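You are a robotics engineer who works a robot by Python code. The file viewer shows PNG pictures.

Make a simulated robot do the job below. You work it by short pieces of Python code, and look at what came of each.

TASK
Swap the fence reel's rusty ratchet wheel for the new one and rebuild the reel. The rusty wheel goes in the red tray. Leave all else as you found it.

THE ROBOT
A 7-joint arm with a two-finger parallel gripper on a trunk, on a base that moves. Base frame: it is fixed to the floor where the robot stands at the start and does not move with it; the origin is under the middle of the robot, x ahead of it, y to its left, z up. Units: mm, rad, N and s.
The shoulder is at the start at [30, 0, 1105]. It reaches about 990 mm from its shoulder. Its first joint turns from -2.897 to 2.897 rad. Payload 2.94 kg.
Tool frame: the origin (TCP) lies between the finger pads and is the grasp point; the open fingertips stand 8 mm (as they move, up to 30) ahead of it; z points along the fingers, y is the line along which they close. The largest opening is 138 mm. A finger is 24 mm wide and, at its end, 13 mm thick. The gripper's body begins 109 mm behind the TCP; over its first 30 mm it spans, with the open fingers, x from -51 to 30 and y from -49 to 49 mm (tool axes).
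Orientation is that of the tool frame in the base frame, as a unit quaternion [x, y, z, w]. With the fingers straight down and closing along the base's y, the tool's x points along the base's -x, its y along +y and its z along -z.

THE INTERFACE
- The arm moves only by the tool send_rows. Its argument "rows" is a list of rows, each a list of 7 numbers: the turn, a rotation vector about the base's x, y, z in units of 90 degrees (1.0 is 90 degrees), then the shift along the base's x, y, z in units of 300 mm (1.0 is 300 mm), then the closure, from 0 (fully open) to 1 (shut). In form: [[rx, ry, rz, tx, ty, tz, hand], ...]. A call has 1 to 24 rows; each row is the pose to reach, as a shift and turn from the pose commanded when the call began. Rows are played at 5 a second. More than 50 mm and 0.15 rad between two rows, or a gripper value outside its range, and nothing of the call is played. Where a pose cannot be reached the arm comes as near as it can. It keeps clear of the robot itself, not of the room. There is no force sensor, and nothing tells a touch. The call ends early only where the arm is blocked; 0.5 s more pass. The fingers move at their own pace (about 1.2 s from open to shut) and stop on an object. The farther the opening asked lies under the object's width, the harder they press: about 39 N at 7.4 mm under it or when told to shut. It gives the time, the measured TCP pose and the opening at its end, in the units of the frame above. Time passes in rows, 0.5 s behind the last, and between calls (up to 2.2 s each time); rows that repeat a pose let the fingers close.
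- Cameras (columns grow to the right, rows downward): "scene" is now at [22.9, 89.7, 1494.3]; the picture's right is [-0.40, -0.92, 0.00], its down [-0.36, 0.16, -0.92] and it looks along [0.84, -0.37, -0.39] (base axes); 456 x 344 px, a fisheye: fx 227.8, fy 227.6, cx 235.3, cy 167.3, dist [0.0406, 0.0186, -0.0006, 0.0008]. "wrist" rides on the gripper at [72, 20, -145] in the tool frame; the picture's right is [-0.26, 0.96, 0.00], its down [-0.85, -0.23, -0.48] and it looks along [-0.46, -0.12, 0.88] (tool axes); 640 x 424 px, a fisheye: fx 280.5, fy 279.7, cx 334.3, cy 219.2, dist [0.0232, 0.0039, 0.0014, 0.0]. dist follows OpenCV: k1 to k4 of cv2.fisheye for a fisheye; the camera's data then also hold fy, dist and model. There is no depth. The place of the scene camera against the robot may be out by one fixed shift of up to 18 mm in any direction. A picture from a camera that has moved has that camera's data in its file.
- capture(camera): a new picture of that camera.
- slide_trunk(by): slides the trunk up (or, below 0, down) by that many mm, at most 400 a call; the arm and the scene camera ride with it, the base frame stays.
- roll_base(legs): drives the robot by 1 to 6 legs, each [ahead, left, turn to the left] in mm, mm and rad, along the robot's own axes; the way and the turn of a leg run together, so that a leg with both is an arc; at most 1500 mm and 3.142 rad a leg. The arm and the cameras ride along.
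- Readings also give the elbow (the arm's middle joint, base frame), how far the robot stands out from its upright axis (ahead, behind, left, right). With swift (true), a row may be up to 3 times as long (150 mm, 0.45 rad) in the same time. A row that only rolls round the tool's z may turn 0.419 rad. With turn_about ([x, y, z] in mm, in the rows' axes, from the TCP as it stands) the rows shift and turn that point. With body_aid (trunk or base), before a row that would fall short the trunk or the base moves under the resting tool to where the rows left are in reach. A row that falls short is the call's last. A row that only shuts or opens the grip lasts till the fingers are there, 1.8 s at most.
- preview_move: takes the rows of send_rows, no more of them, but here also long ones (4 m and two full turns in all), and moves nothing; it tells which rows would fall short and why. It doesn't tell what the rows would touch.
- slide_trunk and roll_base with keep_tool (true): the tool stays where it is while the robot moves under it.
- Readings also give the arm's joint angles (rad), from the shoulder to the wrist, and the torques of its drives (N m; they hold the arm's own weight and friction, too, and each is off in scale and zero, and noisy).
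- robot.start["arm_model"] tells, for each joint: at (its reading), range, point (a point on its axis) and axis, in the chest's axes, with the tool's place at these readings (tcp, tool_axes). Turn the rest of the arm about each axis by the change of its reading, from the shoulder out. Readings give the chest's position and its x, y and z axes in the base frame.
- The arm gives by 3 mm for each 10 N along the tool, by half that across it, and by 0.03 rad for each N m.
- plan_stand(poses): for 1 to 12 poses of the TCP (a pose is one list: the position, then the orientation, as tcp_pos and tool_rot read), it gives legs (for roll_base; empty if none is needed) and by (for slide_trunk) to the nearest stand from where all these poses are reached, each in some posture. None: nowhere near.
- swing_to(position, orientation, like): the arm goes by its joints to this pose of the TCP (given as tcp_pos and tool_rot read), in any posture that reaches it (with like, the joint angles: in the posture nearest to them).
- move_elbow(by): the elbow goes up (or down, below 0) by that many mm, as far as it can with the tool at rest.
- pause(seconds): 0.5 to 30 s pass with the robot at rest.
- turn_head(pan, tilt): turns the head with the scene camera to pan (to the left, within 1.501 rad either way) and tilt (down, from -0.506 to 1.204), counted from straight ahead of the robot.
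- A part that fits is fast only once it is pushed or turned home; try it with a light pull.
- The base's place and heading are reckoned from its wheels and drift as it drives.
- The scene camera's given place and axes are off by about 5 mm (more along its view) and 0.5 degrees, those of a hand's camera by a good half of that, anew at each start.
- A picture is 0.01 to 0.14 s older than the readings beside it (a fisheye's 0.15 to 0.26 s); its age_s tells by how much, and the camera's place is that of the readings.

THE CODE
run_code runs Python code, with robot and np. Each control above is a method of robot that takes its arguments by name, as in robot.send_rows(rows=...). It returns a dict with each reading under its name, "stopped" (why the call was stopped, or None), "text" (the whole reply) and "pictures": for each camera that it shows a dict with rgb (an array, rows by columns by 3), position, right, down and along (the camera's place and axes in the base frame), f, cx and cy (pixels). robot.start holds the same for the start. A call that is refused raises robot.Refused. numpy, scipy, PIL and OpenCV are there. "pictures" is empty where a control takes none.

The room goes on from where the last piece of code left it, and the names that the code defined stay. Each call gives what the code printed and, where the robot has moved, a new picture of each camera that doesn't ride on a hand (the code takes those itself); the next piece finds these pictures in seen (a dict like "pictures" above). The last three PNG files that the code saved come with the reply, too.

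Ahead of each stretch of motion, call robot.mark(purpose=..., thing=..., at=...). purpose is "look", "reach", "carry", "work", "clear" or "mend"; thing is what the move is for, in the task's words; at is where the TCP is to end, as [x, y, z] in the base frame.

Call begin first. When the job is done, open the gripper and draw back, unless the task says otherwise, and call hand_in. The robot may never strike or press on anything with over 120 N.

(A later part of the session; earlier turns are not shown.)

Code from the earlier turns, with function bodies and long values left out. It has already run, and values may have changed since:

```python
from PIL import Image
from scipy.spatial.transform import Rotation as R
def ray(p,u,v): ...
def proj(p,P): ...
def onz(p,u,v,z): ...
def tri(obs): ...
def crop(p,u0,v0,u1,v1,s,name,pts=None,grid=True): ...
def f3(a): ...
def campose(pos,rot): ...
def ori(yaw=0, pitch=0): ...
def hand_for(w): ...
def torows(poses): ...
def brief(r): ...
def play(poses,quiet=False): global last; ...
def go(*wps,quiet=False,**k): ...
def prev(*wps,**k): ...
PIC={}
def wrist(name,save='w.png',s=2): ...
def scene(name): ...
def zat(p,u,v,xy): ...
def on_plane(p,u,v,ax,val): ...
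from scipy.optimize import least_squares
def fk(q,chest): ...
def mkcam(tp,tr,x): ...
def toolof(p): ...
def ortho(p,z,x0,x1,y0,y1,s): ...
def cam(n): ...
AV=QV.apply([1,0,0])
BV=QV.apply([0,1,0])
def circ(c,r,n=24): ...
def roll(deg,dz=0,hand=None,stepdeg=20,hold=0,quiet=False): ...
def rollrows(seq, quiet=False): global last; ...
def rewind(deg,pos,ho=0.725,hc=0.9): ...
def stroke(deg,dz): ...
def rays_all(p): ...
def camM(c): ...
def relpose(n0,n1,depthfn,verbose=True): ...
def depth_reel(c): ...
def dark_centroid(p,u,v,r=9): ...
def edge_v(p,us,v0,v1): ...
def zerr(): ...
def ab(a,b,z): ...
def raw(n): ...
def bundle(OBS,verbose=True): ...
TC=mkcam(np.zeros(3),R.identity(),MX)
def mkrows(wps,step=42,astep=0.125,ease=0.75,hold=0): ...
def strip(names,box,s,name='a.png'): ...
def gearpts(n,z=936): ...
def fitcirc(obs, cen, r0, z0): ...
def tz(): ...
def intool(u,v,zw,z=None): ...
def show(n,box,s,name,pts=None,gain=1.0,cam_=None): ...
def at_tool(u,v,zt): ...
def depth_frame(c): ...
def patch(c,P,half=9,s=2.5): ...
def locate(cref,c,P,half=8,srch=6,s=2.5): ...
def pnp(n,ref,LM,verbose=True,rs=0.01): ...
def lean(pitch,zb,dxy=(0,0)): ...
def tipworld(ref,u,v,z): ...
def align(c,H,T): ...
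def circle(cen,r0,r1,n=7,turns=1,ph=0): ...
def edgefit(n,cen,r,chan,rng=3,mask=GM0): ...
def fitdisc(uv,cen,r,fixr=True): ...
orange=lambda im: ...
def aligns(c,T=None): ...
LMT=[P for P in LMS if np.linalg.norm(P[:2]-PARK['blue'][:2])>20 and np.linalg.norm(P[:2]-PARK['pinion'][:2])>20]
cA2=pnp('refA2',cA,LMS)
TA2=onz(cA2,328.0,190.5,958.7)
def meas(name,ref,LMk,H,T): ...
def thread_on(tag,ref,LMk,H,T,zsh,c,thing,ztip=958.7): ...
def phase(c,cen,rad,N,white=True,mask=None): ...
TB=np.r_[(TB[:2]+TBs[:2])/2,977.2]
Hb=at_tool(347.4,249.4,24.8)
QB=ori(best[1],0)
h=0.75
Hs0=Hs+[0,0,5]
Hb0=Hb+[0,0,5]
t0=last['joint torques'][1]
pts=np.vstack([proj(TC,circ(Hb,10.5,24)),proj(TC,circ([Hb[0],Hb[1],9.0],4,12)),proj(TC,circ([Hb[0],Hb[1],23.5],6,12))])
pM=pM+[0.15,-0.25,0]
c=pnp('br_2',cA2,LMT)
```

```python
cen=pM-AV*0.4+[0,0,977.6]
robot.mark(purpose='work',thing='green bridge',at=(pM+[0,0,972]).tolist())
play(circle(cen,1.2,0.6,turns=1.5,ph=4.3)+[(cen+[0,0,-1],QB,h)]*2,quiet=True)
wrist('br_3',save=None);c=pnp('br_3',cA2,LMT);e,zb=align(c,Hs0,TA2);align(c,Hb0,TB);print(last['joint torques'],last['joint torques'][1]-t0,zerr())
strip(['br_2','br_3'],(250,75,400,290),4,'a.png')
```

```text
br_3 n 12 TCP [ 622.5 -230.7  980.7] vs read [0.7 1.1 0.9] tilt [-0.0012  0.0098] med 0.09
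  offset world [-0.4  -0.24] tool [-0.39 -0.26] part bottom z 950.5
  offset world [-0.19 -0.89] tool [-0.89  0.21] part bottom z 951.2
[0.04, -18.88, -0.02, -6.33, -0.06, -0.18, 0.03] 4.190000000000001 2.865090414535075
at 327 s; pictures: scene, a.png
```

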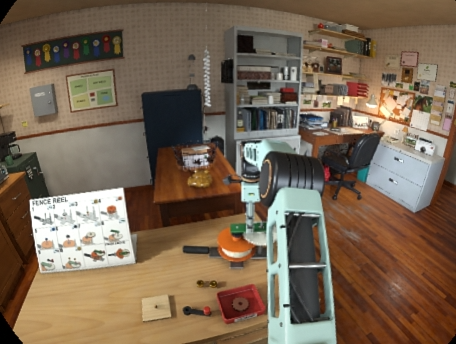

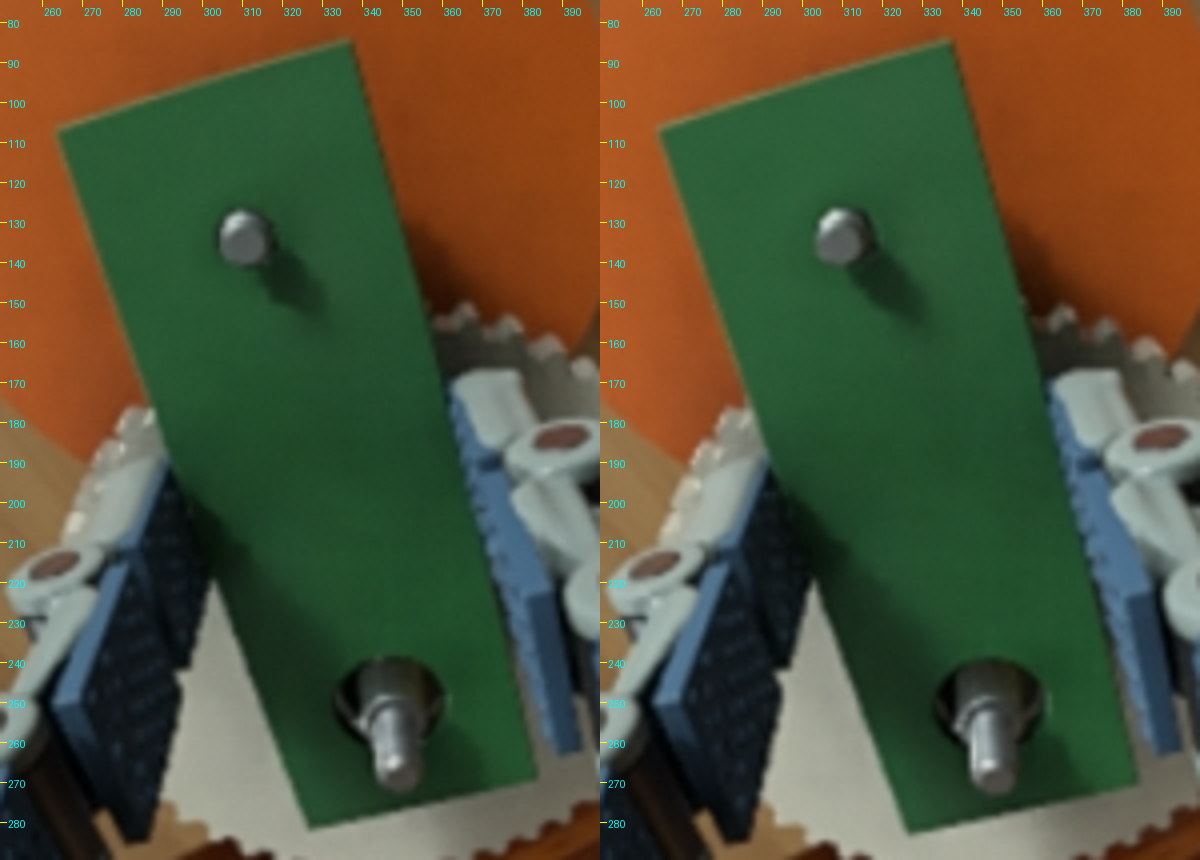

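```python
def brrow(a,b,z): return (pM+AV*a+BV*b+[0,0,z],QB,h)
play([brrow(0.5,-0.8,978.8),brrow(1.3,-0.9,978.5),brrow(1.3,-0.3,977.8),brrow(1.2,-0.2,977.5)],quiet=True)
wrist('br_4',save=None);c=pnp('br_4',cA2,LMT);e,zb=align(c,Hs0,TA2);align(c,Hb0,TB);print(last['joint torques'],last['joint torques'][1]-t0,zerr())
strip(['br_3','br_4'],(298,120,326,148),20,'a.png')
strip(['br_3','br_4'],(328,232,368,276),15,'b.png')
```

```text
br_4 n 12 TCP [ 622.2 -230.3  980.7] vs read [0.5 1.  0.9] tilt [-0.0025  0.0103] med 0.12
  offset world [-0.13 -0.71] tool [-0.69  0.18] part bottom z 950.6
  offset world [-0.01 -1.32] tool [-1.19  0.56] part bottom z 951.3
[-0.53, -19.63, 0.62, -6.92, 0.18, -0.12, 0.04] 3.4400000000000013 2.427546101304074
at 328 s; pictures: scene, a.png, b.png
```

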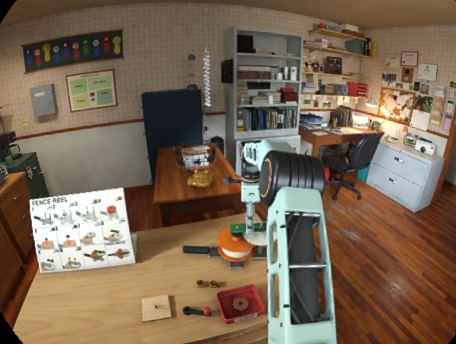

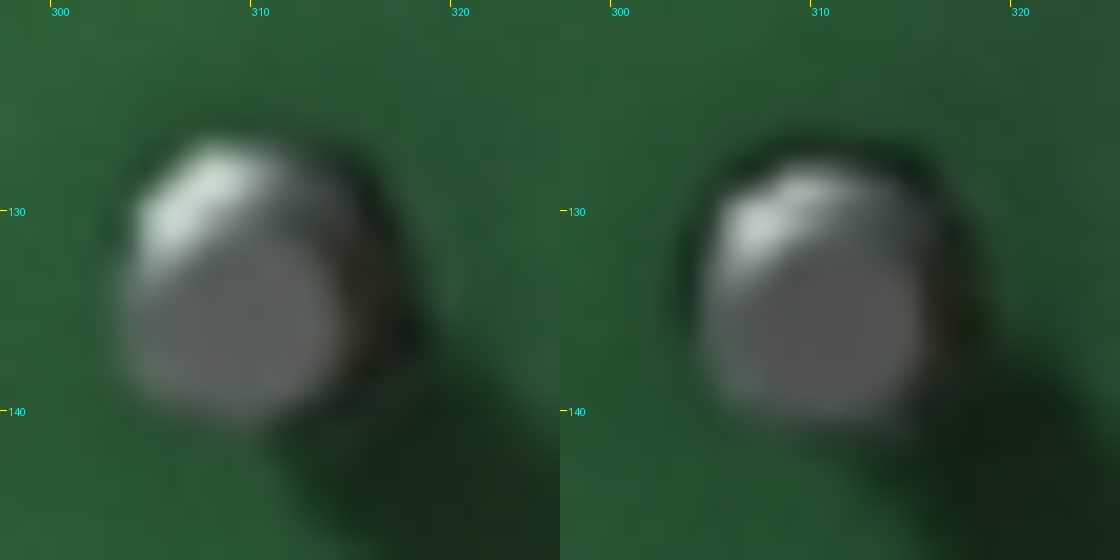

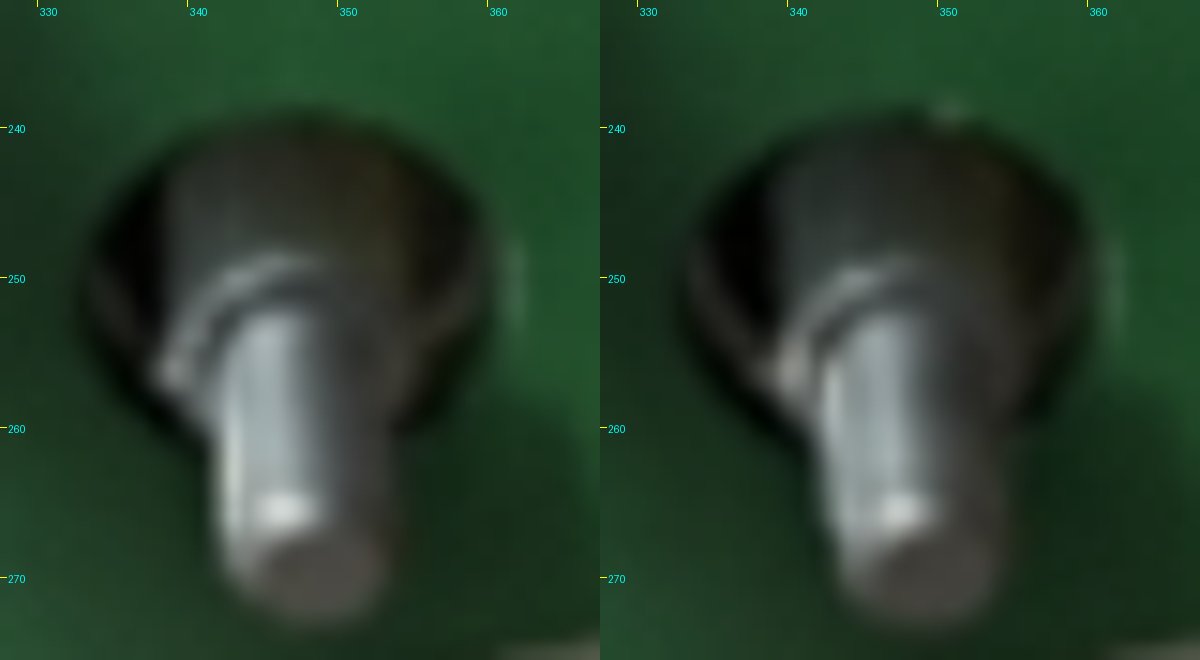

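```python
from scipy.ndimage import map_coordinates
def greenness(n):
    a=PIC[n]['rgb'].astype(float);return (a[...,1]-a[...,0])/(a.sum(2)+30)
def edge_pts(n,P0,P1,m=14,lo=0.08,hi=0.92):
    g=greenness(n);out=[]
    for t in np.linspace(lo,hi,m):
        P=P0+(P1-P0)*t;d=(P1-P0)/np.linalg.norm(P1-P0);nrm=np.array([d[1],-d[0],0]);
        if nrm@P<0: nrm=-nrm
        s=np.linspace(-5,5,81);uv=proj(TC,P+s[:,None]*nrm);v=map_coordinates(g,[uv[:,1],uv[:,0]],order=1)
        a,b=v[:12].mean(),v[-12:].mean()
        if a-b<0.05: continue
        k=np.where(v<(a+b)/2)[0][0];f=(v[k-1]-(a+b)/2)/(v[k-1]-v[k]);out.append(uv[k-1]+(uv[k]-uv[k-1])*f)
    return np.array(out)
Cn=[np.array([69.5,-23.3,24.8]),np.array([70,23,24.8]),np.array([-69.5,23.8,24.8]),np.array([-70,-22.5,24.8])]
def edges(n): return [edge_pts(n,Cn[i],Cn[(i+1)%4],m=24 if i%2 else 12) for i in range(4)]
def fitplate(n,dims=None):
    E=edges(n)
    def f(x):
        L,W=(x[6],x[7]) if dims is None else dims
        Rr=R.from_rotvec(x[3:6]);o=np.array([x[0],x[1],24.8+x[2]]);nz=Rr.apply([0,0,1]);res=[]
        for i,pts in enumerate(E):
            for u,v in pts:
                d=ray(TC,u,v);X=TC['position']+d*((o-TC['position'])@nz)/(d@nz);Y=Rr.inv().apply(X-o)
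                res.append([Y[0]-L,Y[1]-W,Y[0]+L,Y[1]+W][i])
        if dims is None: res.append(x[2]*50)
        return res
    s=least_squares(f,np.r_[np.zeros(6),70,23] if dims is None else np.zeros(6),loss='soft_l1',f_scale=0.1);print(n,[len(e) for e in E],s.x.round(3),np.median(np.abs(s.fun)).round(3));return s.x
x0=fitplate('br_up')
for n in ['gBr','rBr','br_up','br_1','br_2','br_3','br_4']: fitplate(n,x0[6:8])
strip(['br_1','br_4'],(318,228,392,290),10,'b.png')
```

```text
br_up [12, 24, 12, 24] [-0.799  0.24  -0.     0.013  0.042 -0.001 71.183 23.195] 0.112
gBr [12, 24, 12, 24] [-0.183  0.099 -3.238  0.014  0.05  -0.001] 0.101
rBr [12, 24, 12, 24] [-0.659  0.736 -2.243  0.014  0.057  0.003] 0.139
br_up [12, 24, 12, 24] [-0.797  0.242 -0.022  0.013  0.042 -0.001] 0.117
br_1 [12, 24, 12, 24] [-0.759  0.321 -0.407  0.007  0.046 -0.   ] 0.122
br_2 [12, 24, 10, 24] [-0.832  0.423 -0.955  0.007  0.032  0.003] 0.144
br_3 [12, 24, 10, 24] [-0.851  0.409 -1.096  0.012  0.013  0.004] 0.116
br_4 [12, 24, 10, 24] [-0.839  0.43  -1.212  0.012  0.015  0.005] 0.139
at 328 s; pictures: b.png
```

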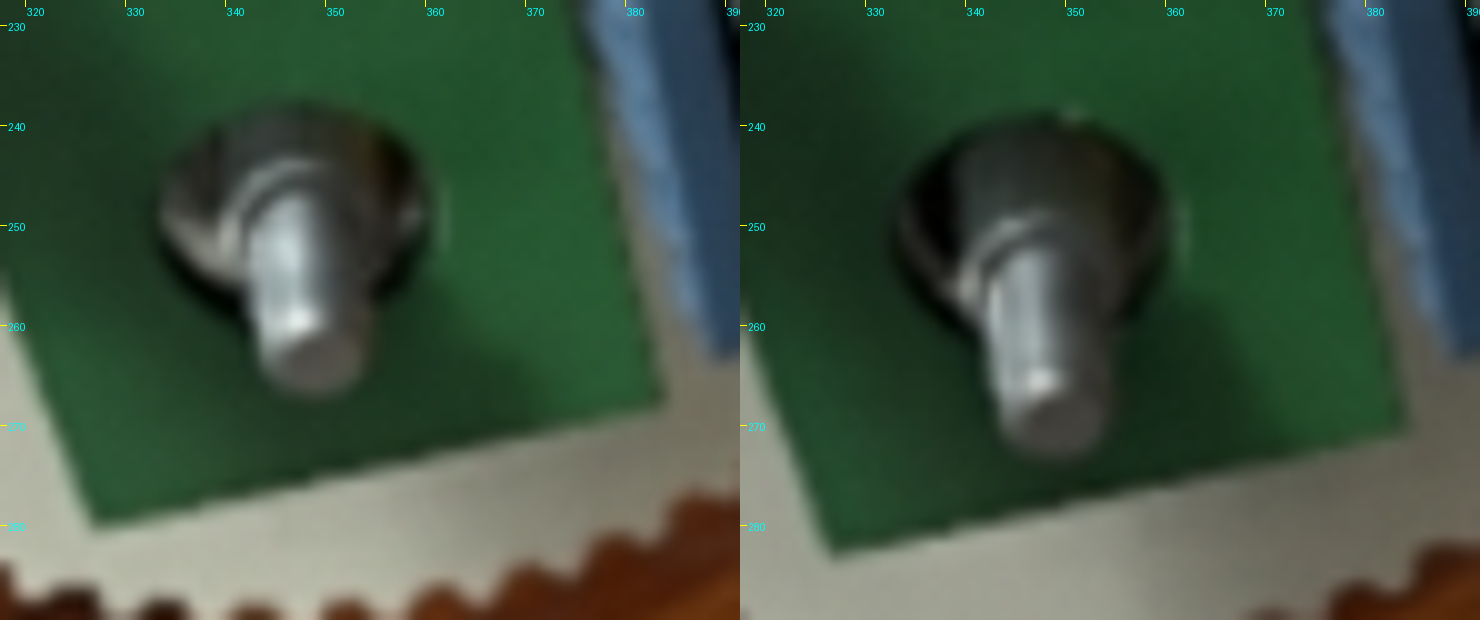

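```python
rows=[brrow(2.2,0.0,978.4),brrow(2.2,0.9,978.2),brrow(2.0,-0.9,978.0),brrow(2.0,0.3,977.8),brrow(0.8,0.4,977.8),brrow(-0.4,0.1,977.6),brrow(-1.2,0.0,977.4),brrow(-0.3,0,977.0),brrow(0,0,976.8)]
play(rows,quiet=True)
wrist('br_5',save=None);c=pnp('br_5',cA2,LMT);e,zb=align(c,Hs0,TA2);align(c,Hb0,TB);print(last['joint torques'],last['joint torques'][1]-t0,zerr())
strip(['br_4','br_5'],(298,120,326,148),20,'a.png')
strip(['br_4','br_5'],(328,232,368,276),15,'b.png')
```

```text
br_5 n 12 TCP [ 622.1 -230.8  977.2] vs read [0.2 2.3 0.9] tilt [-0.0019  0.0026] med 0.12
  offset world [ 0.02 -0.37] tool [-0.33  0.18] part bottom z 947.3
  offset world [ 0.16 -0.99] tool [-0.82  0.56] part bottom z 947.4
[0.67, -22.96, -0.18, -8.67, -0.47, -0.01, 0.06] 0.10999999999999943 -0.2012061161208294
at 330 s; pictures: scene, a.png, b.png
```

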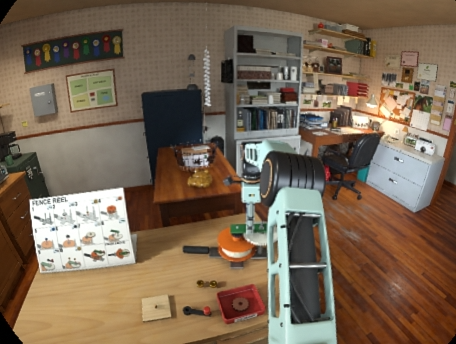

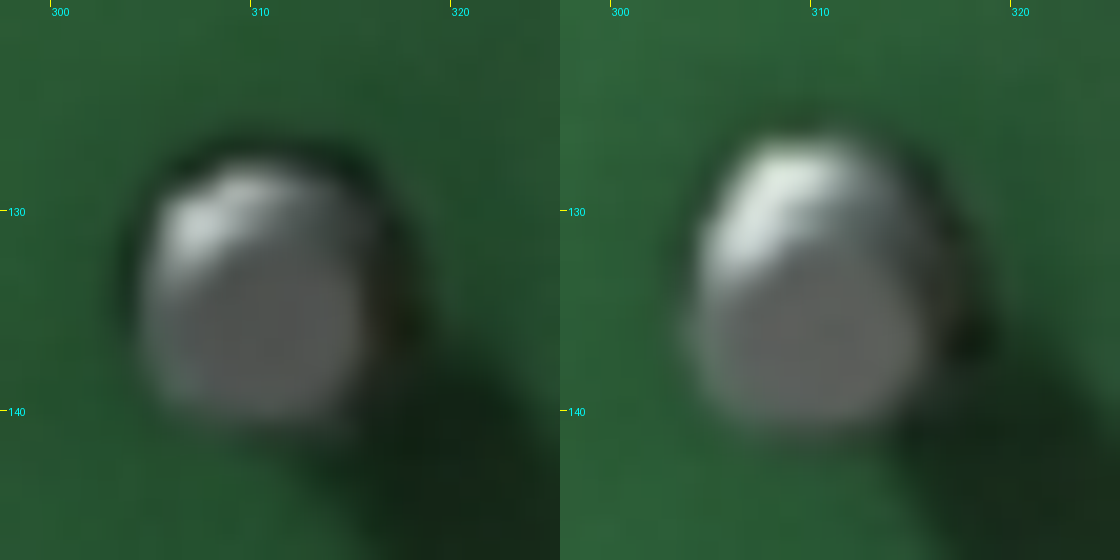

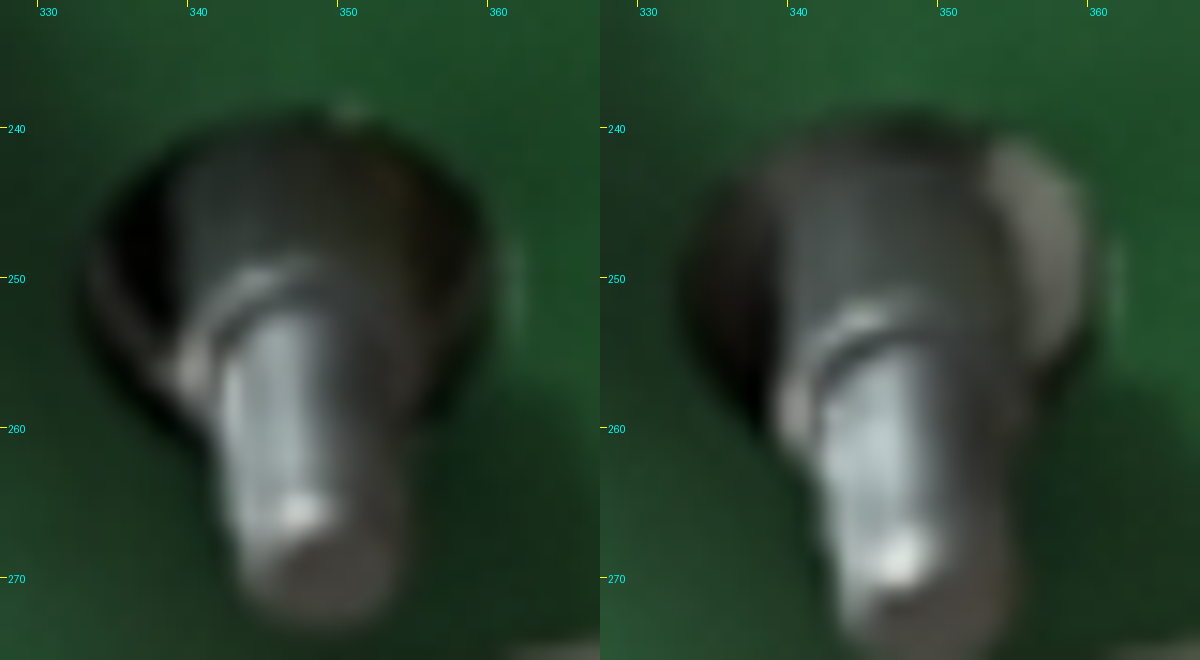

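```python
play([brrow(0,0,z) for z in (975,973,971.3,970,970)],quiet=True)
wrist('br_6',save=None);c=pnp('br_6',cA2,LMT);e,zb=align(c,Hs0,TA2);align(c,Hb0,TB);print(last['joint torques'],last['joint torques'][1]-t0,zerr(),tz())
fitplate('br_6',x0[6:8])
strip(['gBr','br_6'],(250,75,400,295),4,'a.png')
```

```text
br_6 n 12 TCP [ 621.9 -230.9  976.5] vs read [0.9 1.9 1.5] tilt [-0.0103 -0.0054] med 0.12
  offset world [ 0.03 -0.51] tool [-0.45  0.24] part bottom z 947.1
  offset world [ 0.07 -1.09] tool [-0.95  0.53] part bottom z 946.2
[0.61, -17.04, -0.03, -5.16, -0.5, -0.22, 0.01] 6.030000000000001 4.91726813194191 974.9172681319419
br_6 [12, 24, 10, 24] [-0.85   0.419 -1.162  0.014  0.013  0.004] 0.133
at 331 s; pictures: scene, a.png
```

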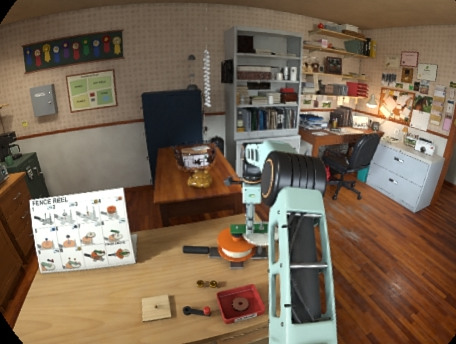

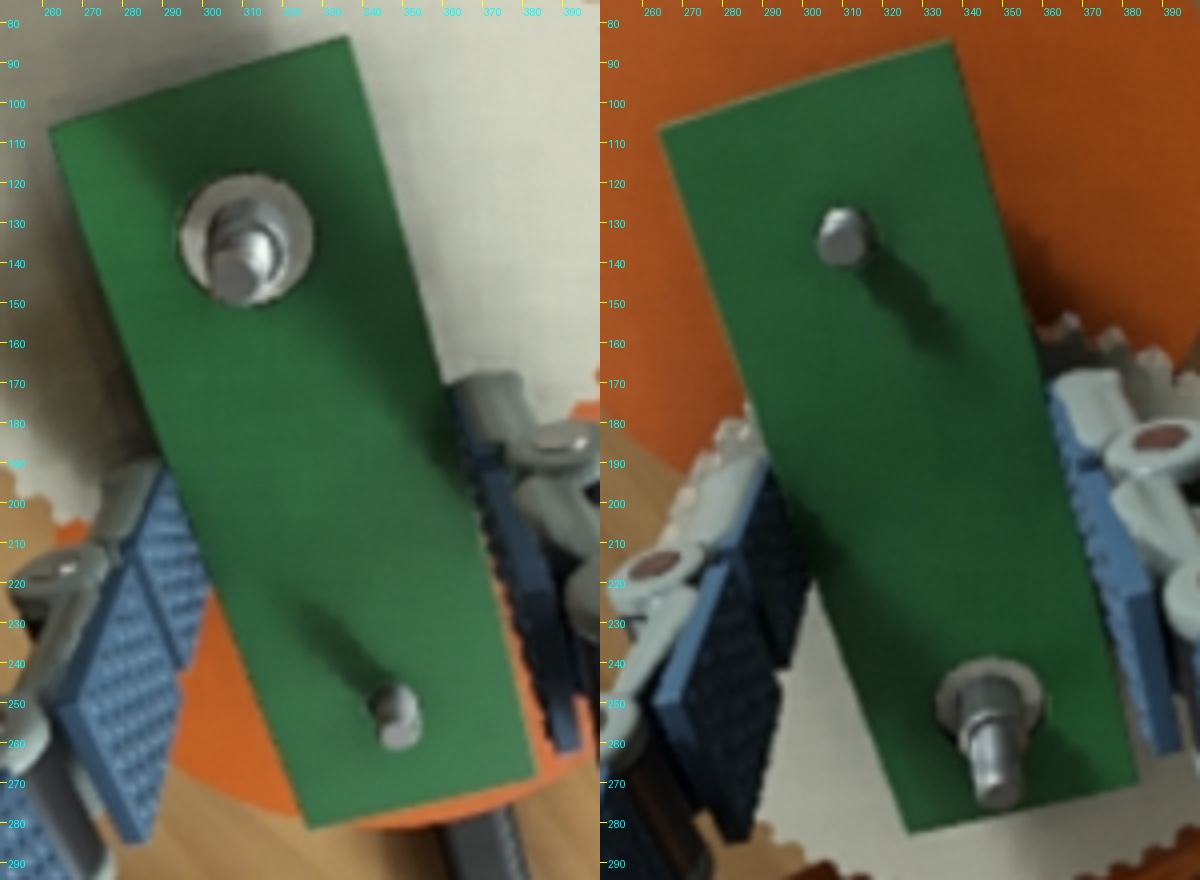

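```python
robot.mark(purpose='clear',thing='green bridge',at=(pM+[0,0,1020]).tolist())
play([(pM+[0,0,973.5],QB,0.75),(pM+[0,0,974.5],QB,0.62),(pM+[0,0,978],QB,0.62)],quiet=True)
wrist('br_rel',save=None)
show('br_rel',(240,60,420,300),4,'a.png',gain=1.3)
show('rBr',(105,240,205,350),8,'b.png',gain=1.5)
strip(['gCr','crank_down','crank_rel'],(260,60,400,260),4,'c.png')
for n in ['gCr','crank_down','crank_rel']: 
    tp,tr=toolof(PIC[n]);print(n,tp.round(1),np.degrees(np.arctan2(*tr.apply([-1,0,0])[[1,0]])).round(2))
```

```text
gCr [ 603.4 -272.9  979.4] 65.53
crank_down [450.5  63.6 851.7] 65.53
crank_rel [449.4  65.3 850.6] 65.55
at 332 s; pictures: scene, a.png, b.png, c.png
```

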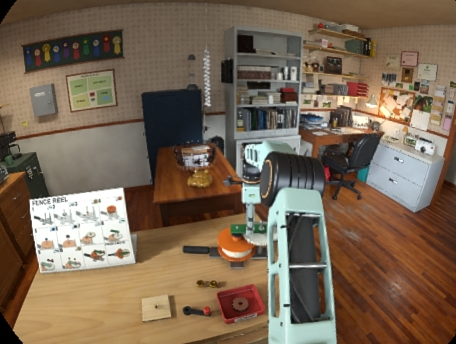

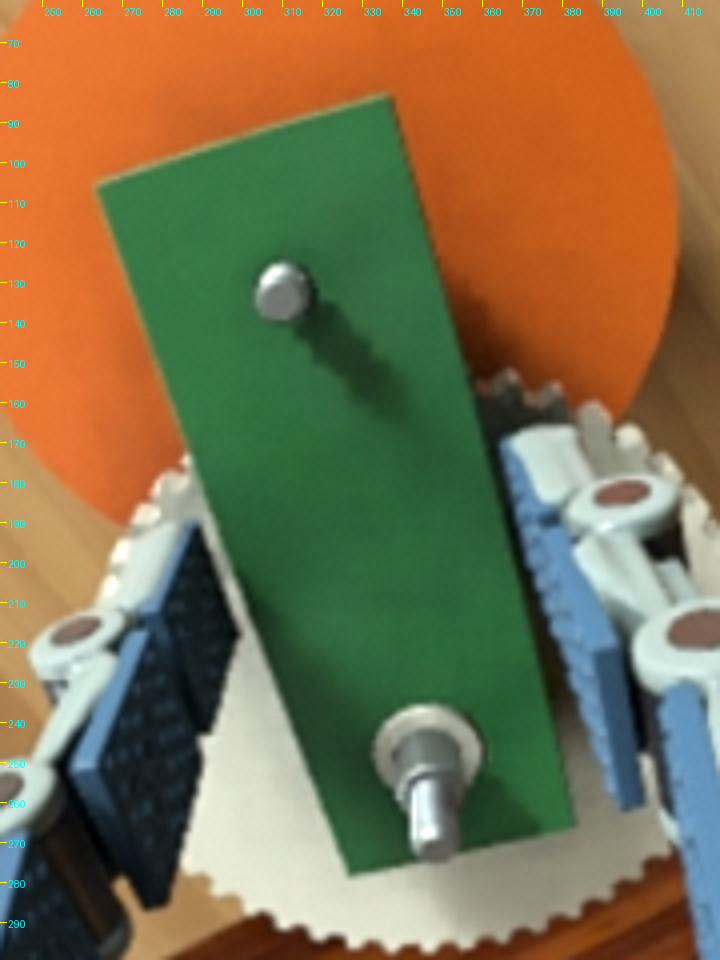

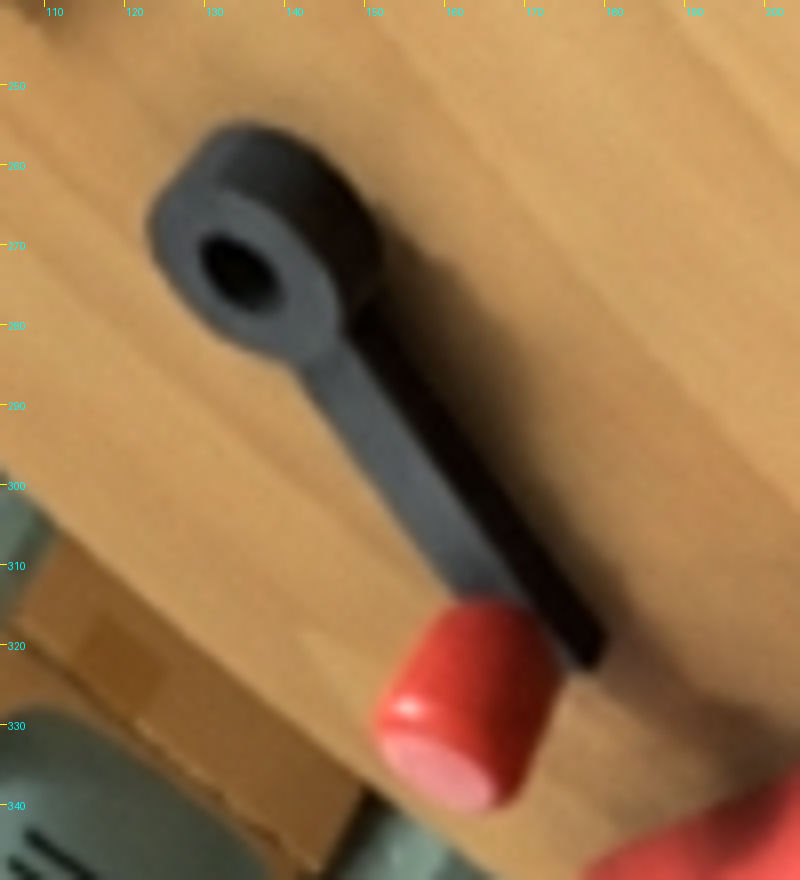

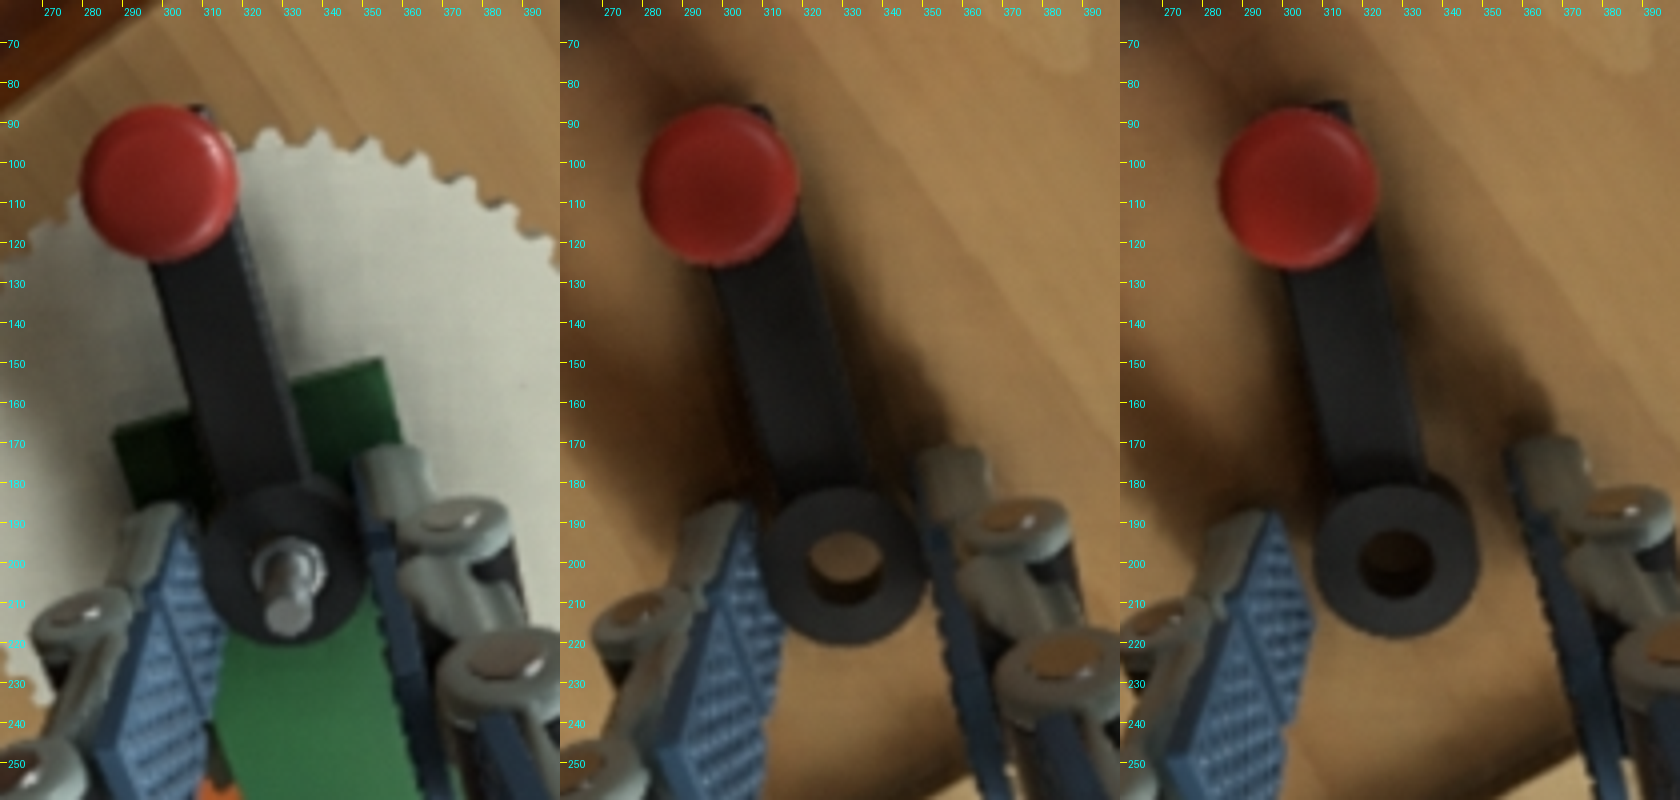

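```python
for n,hub,knob in [('crank_rel',(328.7,200.5),(304,106.5)),('gCr',(330.7,201.5),(299.5,105.3))]:
    z0=820 if n!='gCr' else 948.5
    a=onz(cam(n),*hub,z0+13.8);b=onz(cam(n),*knob,z0+32);print(n,a.round(1),b.round(1),np.linalg.norm((a-b)[:2]).round(1),np.degrees(np.arctan2(*(b-a)[[1,0]])).round(2))
a=onz(cam('rBr'),134.3,273.5,833.8);b=onz(cam('rBr'),159.5,335.8,852);print(a.round(1),b.round(1),np.linalg.norm((a-b)[:2]).round(1),np.degrees(np.arctan2(*(b-a)[[1,0]])).round(2))
print(tri([(cam('crank_rel'),328.7,200.5),(cam('rBr'),134.3,273.5)]),tri([(cam('crank_rel'),304,106.5),(cam('rBr'),159.5,335.8)]))
```

```text
crank_rel [449.4  63.5 833.8] [419.1   8.3 852. ] 63.0 -118.78
gCr [ 603.  -273.2  962.3] [ 574.4 -331.9  980.5] 65.3 -115.93
[456.4  63.2 833.8] [422.5   7.1 852. ] 65.6 -121.12
(array([450.6,  64.1, 830. ]), [[-0.8, -0.7], [-0.6, -0.3]]) (array([419.5,   7.4, 850.4]), [[-1.4, -1.1], [-0.8, -0.5]])
at 332 s; pictures: none, as the robot has not moved
```

```python
Pc=np.array([435,36,830.])
L=[]
names=list(PIC.keys());i0=names.index('crank_rel')
for n in names[i0:]:
    if PIC[n]['rgb'].shape[0]!=424: continue
    cc=cam(n);uv=proj(cc,Pc);d=Pc-cc['position'];el=np.degrees(np.arcsin(-d[2]/np.linalg.norm(d)))
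    if 30<uv[0]<610 and 30<uv[1]<330: L.append((n,uv.round(0),round(np.linalg.norm(d)),round(el),round(np.degrees(np.arctan2(d[1],d[0])))))
for l in L:
    if l[2]<340: print(l)
```

```text
('crank_rel', array([318., 154.]), 175, 75, 38)
('bridge_down', array([581.,  79.]), 246, 43, 148)
('bridge_rel', array([580.,  78.]), 245, 43, 148)
('pinion_down', array([471.,  81.]), 200, 63, 143)
('pinion_rel', array([472.,  80.]), 199, 63, 144)
('brass_down', array([113., 135.]), 235, 46, 148)
('brass_rel', array([114., 135.]), 236, 46, 148)
('tray', array([189., 100.]), 253, 62, 114)
('tray_down', array([154., 108.]), 210, 55, 114)
('tray_rel', array([153., 109.]), 210, 55, 114)
('pNew', array([364., 299.]), 297, 45, -121)
('gNew0', array([368., 325.]), 274, 39, -121)
('gNew1', array([367., 323.]), 273, 40, -121)
('gNew', array([368., 322.]), 272, 40, -121)
('gNew2', array([365., 304.]), 290, 44, -121)
('rBs0', array([115., 136.]), 236, 46, 148)
('rBs', array([114., 135.]), 234, 46, 148)
('rBl0', array([239., 327.]), 286, 36, -153)
('rBl', array([241., 328.]), 287, 36, -153)
('rPi0', array([230., 285.]), 258, 44, -159)
('rPi', array([227., 284.]), 259, 43, -160)
('rBr0', array([160., 284.]), 318, 37, -176)
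('rBr', array([150., 298.]), 306, 33, -176)
at 332 s; pictures: none, as the robot has not moved
```

```python
def cropat(n,P,half=55,s=6,gain=1.8):
    uv=proj(cam(n),P);u,v=int(uv[0]),int(uv[1]);u=min(max(u,half),640-half);v=min(max(v,half),424-half);show(n,(u-half,v-half,u+half,v+half),s,'t.png',gain=gain);return np.array(Image.open('t.png'))
Image.fromarray(np.hstack([cropat(n,Pc,68,6) for n in ['bridge_rel','brass_rel']])).save('a.png')
Image.fromarray(np.hstack([cropat(n,Pc,68,6) for n in ['pinion_rel','tray_rel']])).save('b.png')
Image.fromarray(np.hstack([cropat(n,np.array([590,-300,960.]),68,6) for n in ['pCr','gB']])).save('c.png')
```

```text
at 332 s; pictures: b.png, t.png, c.png
```

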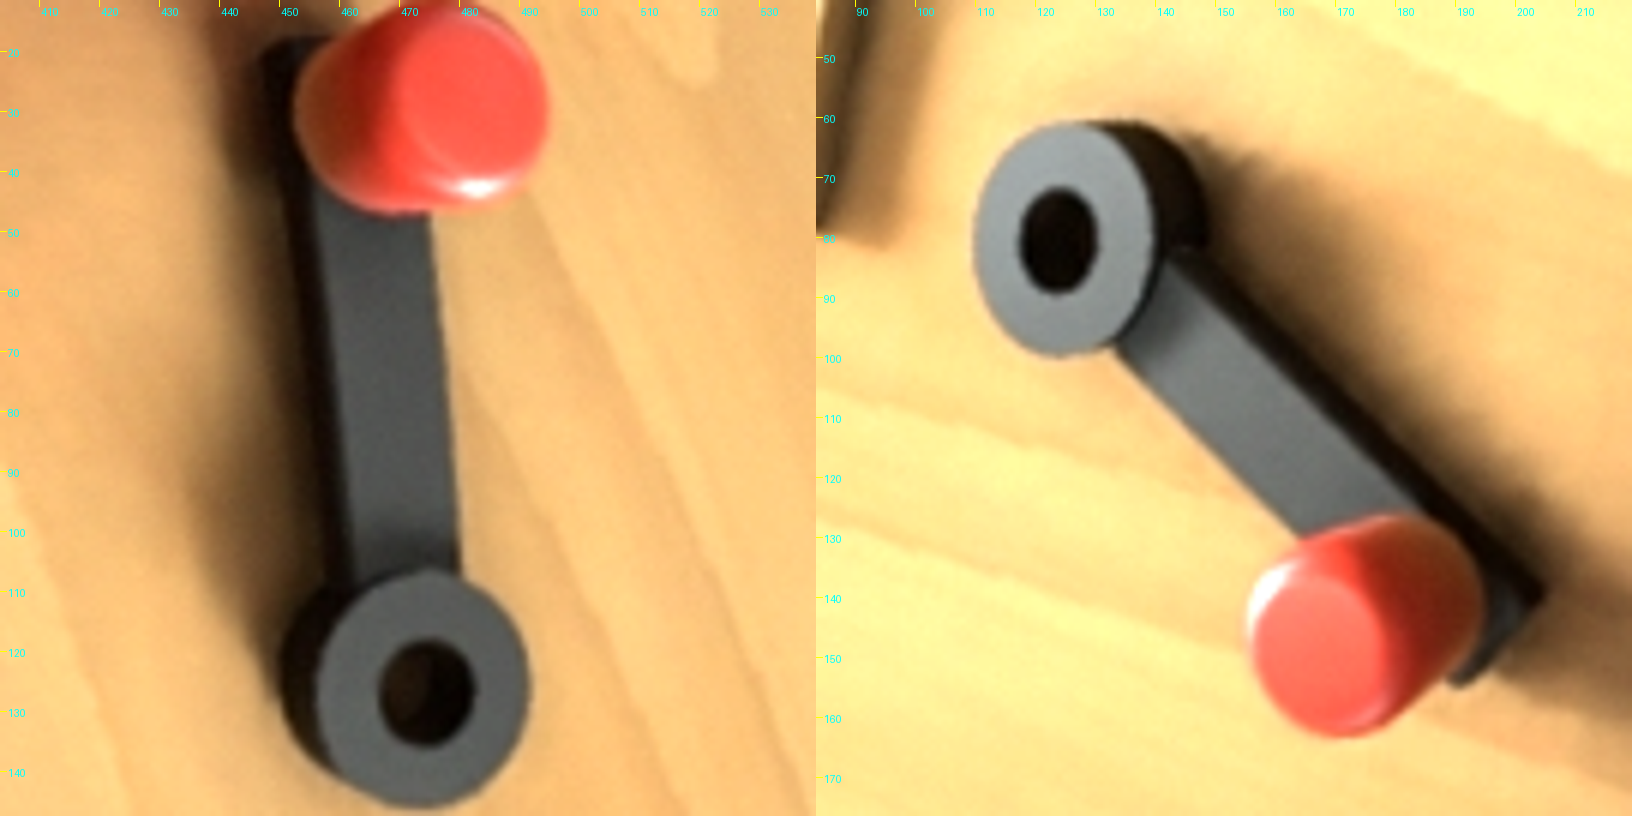

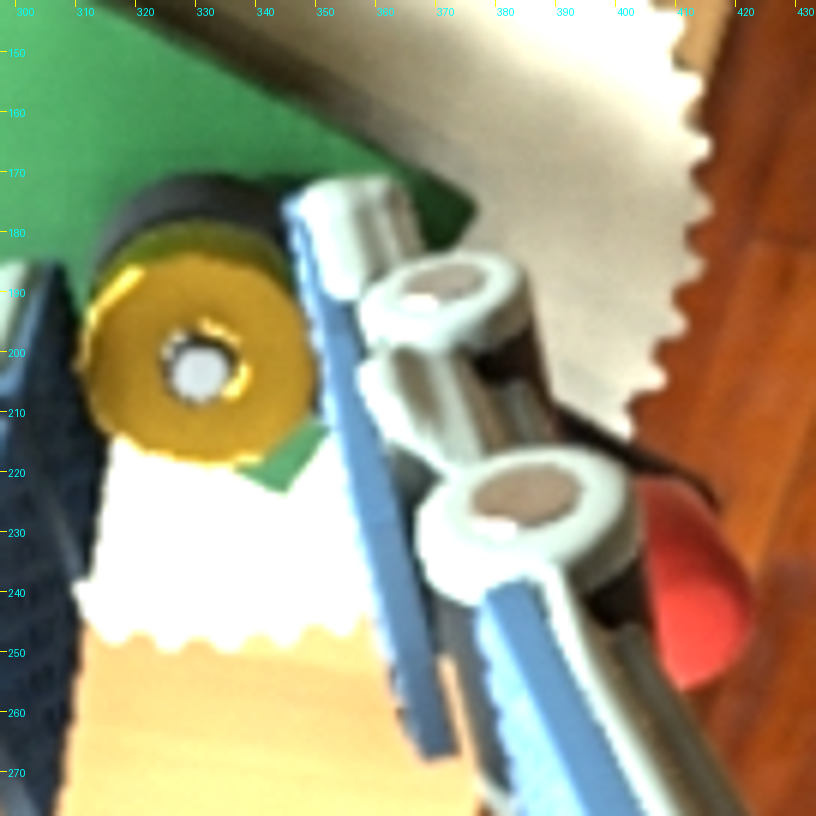

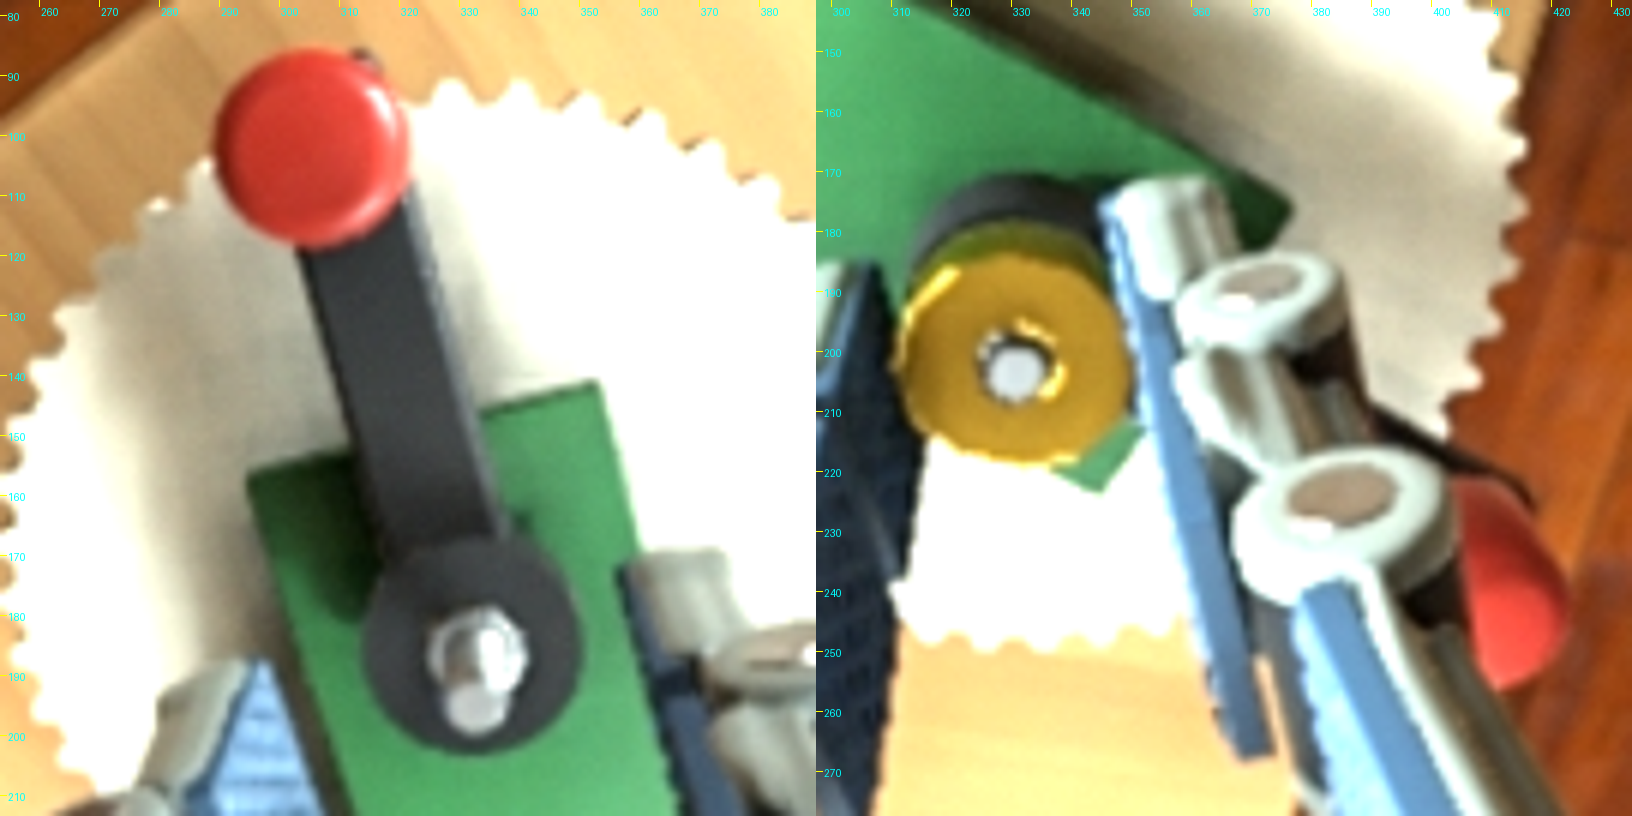

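```python
hubP=tri([(cam('crank_rel'),328.7,200.5),(cam('pinion_rel'),474.5,126.7),(cam('tray_rel'),123.8,80.3)]);print(hubP)
knP=tri([(cam('crank_rel'),304,106.5),(cam('pinion_rel'),482,28.5),(cam('tray_rel'),167.5,149)]);print(knP)
d=knP[0]-hubP[0];yC=np.degrees(np.arctan2(d[1],d[0]));print(d,yC)
QC=ori(yC,0);pC=np.array([hubP[0][0],hubP[0][1],0.])
r=robot.preview_move(rows=torows([(pC+[0,0,851],QC,0.71)]));print(r['text'][:400])
```

```text
(array([450.6,  64.1, 830.5]), [[-0.7, -0.3], [1.0, 1.1], [0.8, 0.2]])
(array([419.3,   8.3, 850.4]), [[0.0, -0.0], [0.7, -0.2], [0.4, -0.6]])
[-31.3 -55.8  19.9] -119.2894572010906
every row is in reach
at 332 s; pictures: scene
```

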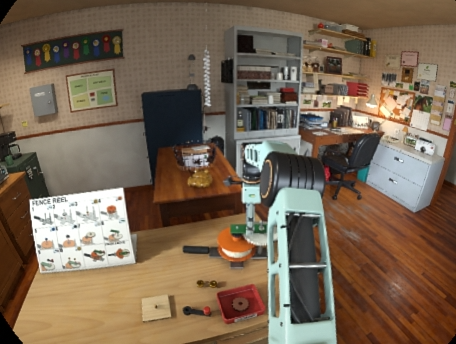

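```python
robot.mark(purpose='reach',thing='crank',at=(pC+[0,0,851]).tolist())
go((pM+[0,0,1005],QB,0.62),([605,-200,1028],QB,0.66),([490,10,975],QC,0.71),(pC+[2,-3,910],QC,0.71),(pC+[0,0,870],QC,0.71),hold=1)
wrist('rCr0',save='b.png');show('rCr0',(280,150,400,290),6,'a.png',gain=1.5)
```

```text
t 335.0 tcp [452.2, 63.5, 869.5] err [ 1.6 -0.6 -0.5] rerr [ 0.002  0.001 -0.001] w 39.4 stop None 
   q [0.082, 0.501, 0.272, 2.04, -0.218, 0.63, 2.421] tau [0.62, -16.28, 0.6, -5.5, -0.03, -0.08, -0.04] chest [-1.0, -0.2, 1104.3]
at 335 s; pictures: scene, b.png, a.png
```

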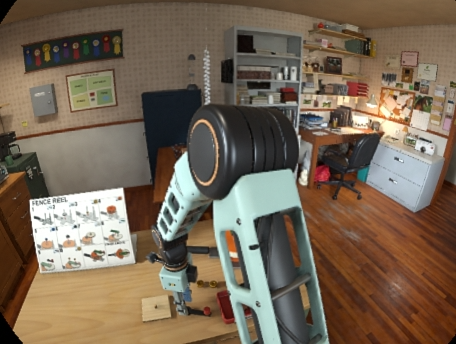

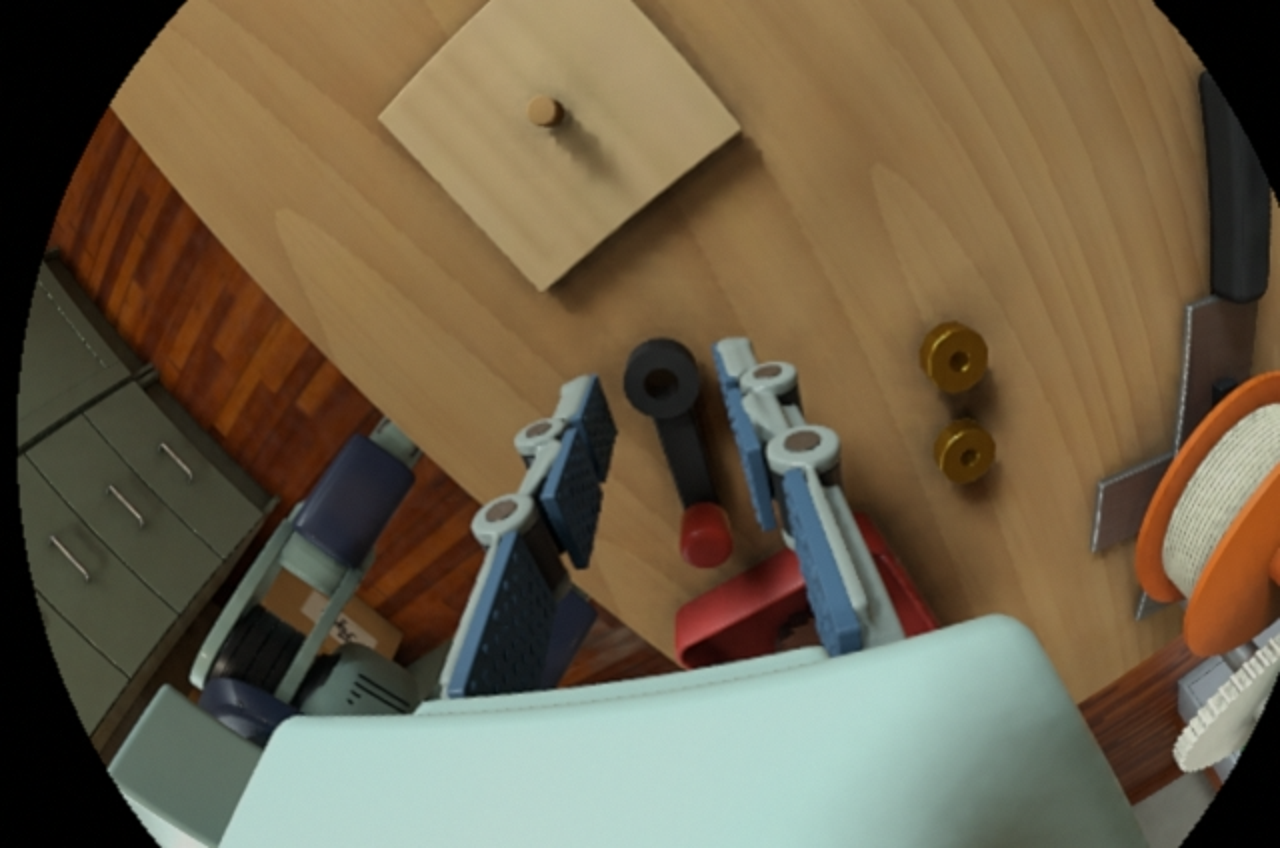

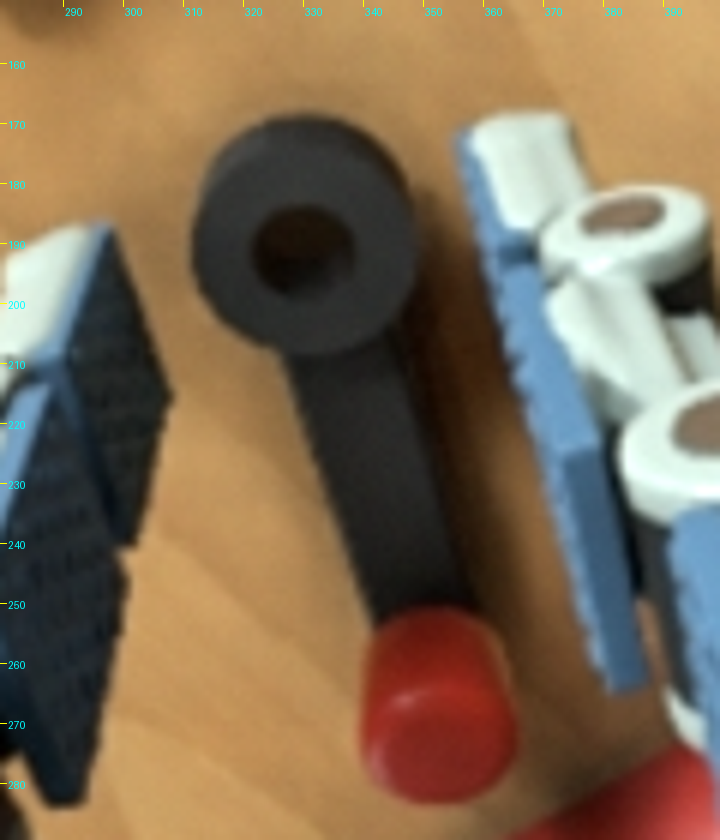

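```python
a=intool(330.2,191.3,831.5);b=intool(353,274.7,851);print(a,b,tz())
pC2=pC+QC.apply([a[0],a[1],0])*0.7;pC2[2]=0;print(pC2)
go((pC2+[0,0,850.6],QC,0.72),step=12,hold=1,quiet=True)
play([(pC2+[0,0,850.6],QC,0.9)]);print(zerr())
wrist('rCr',save=None);show('rCr',(280,150,400,310),6,'a.png',gain=1.7)
```

```text
[-0.80646493 -0.72435099 37.57218119] [-64.15688571  -0.10372479  18.07218119] 869.072181185522
[449.88159713  63.85570177   0.        ]
t 336.5 tcp [451.7, 63.9, 849.2] err [ 1.8  0.  -1.4] rerr [ 0.002  0.001 -0.001] w 27.9 stop None 
   q [0.063, 0.539, 0.251, 2.051, -0.232, 0.579, 2.435] tau [0.48, -15.72, 0.7, -5.67, -0.03, 0.03, -0.04] chest [-0.9, -0.3, 1104.2]
-1.3593439696996938
at 337 s; pictures: scene, a.png
```

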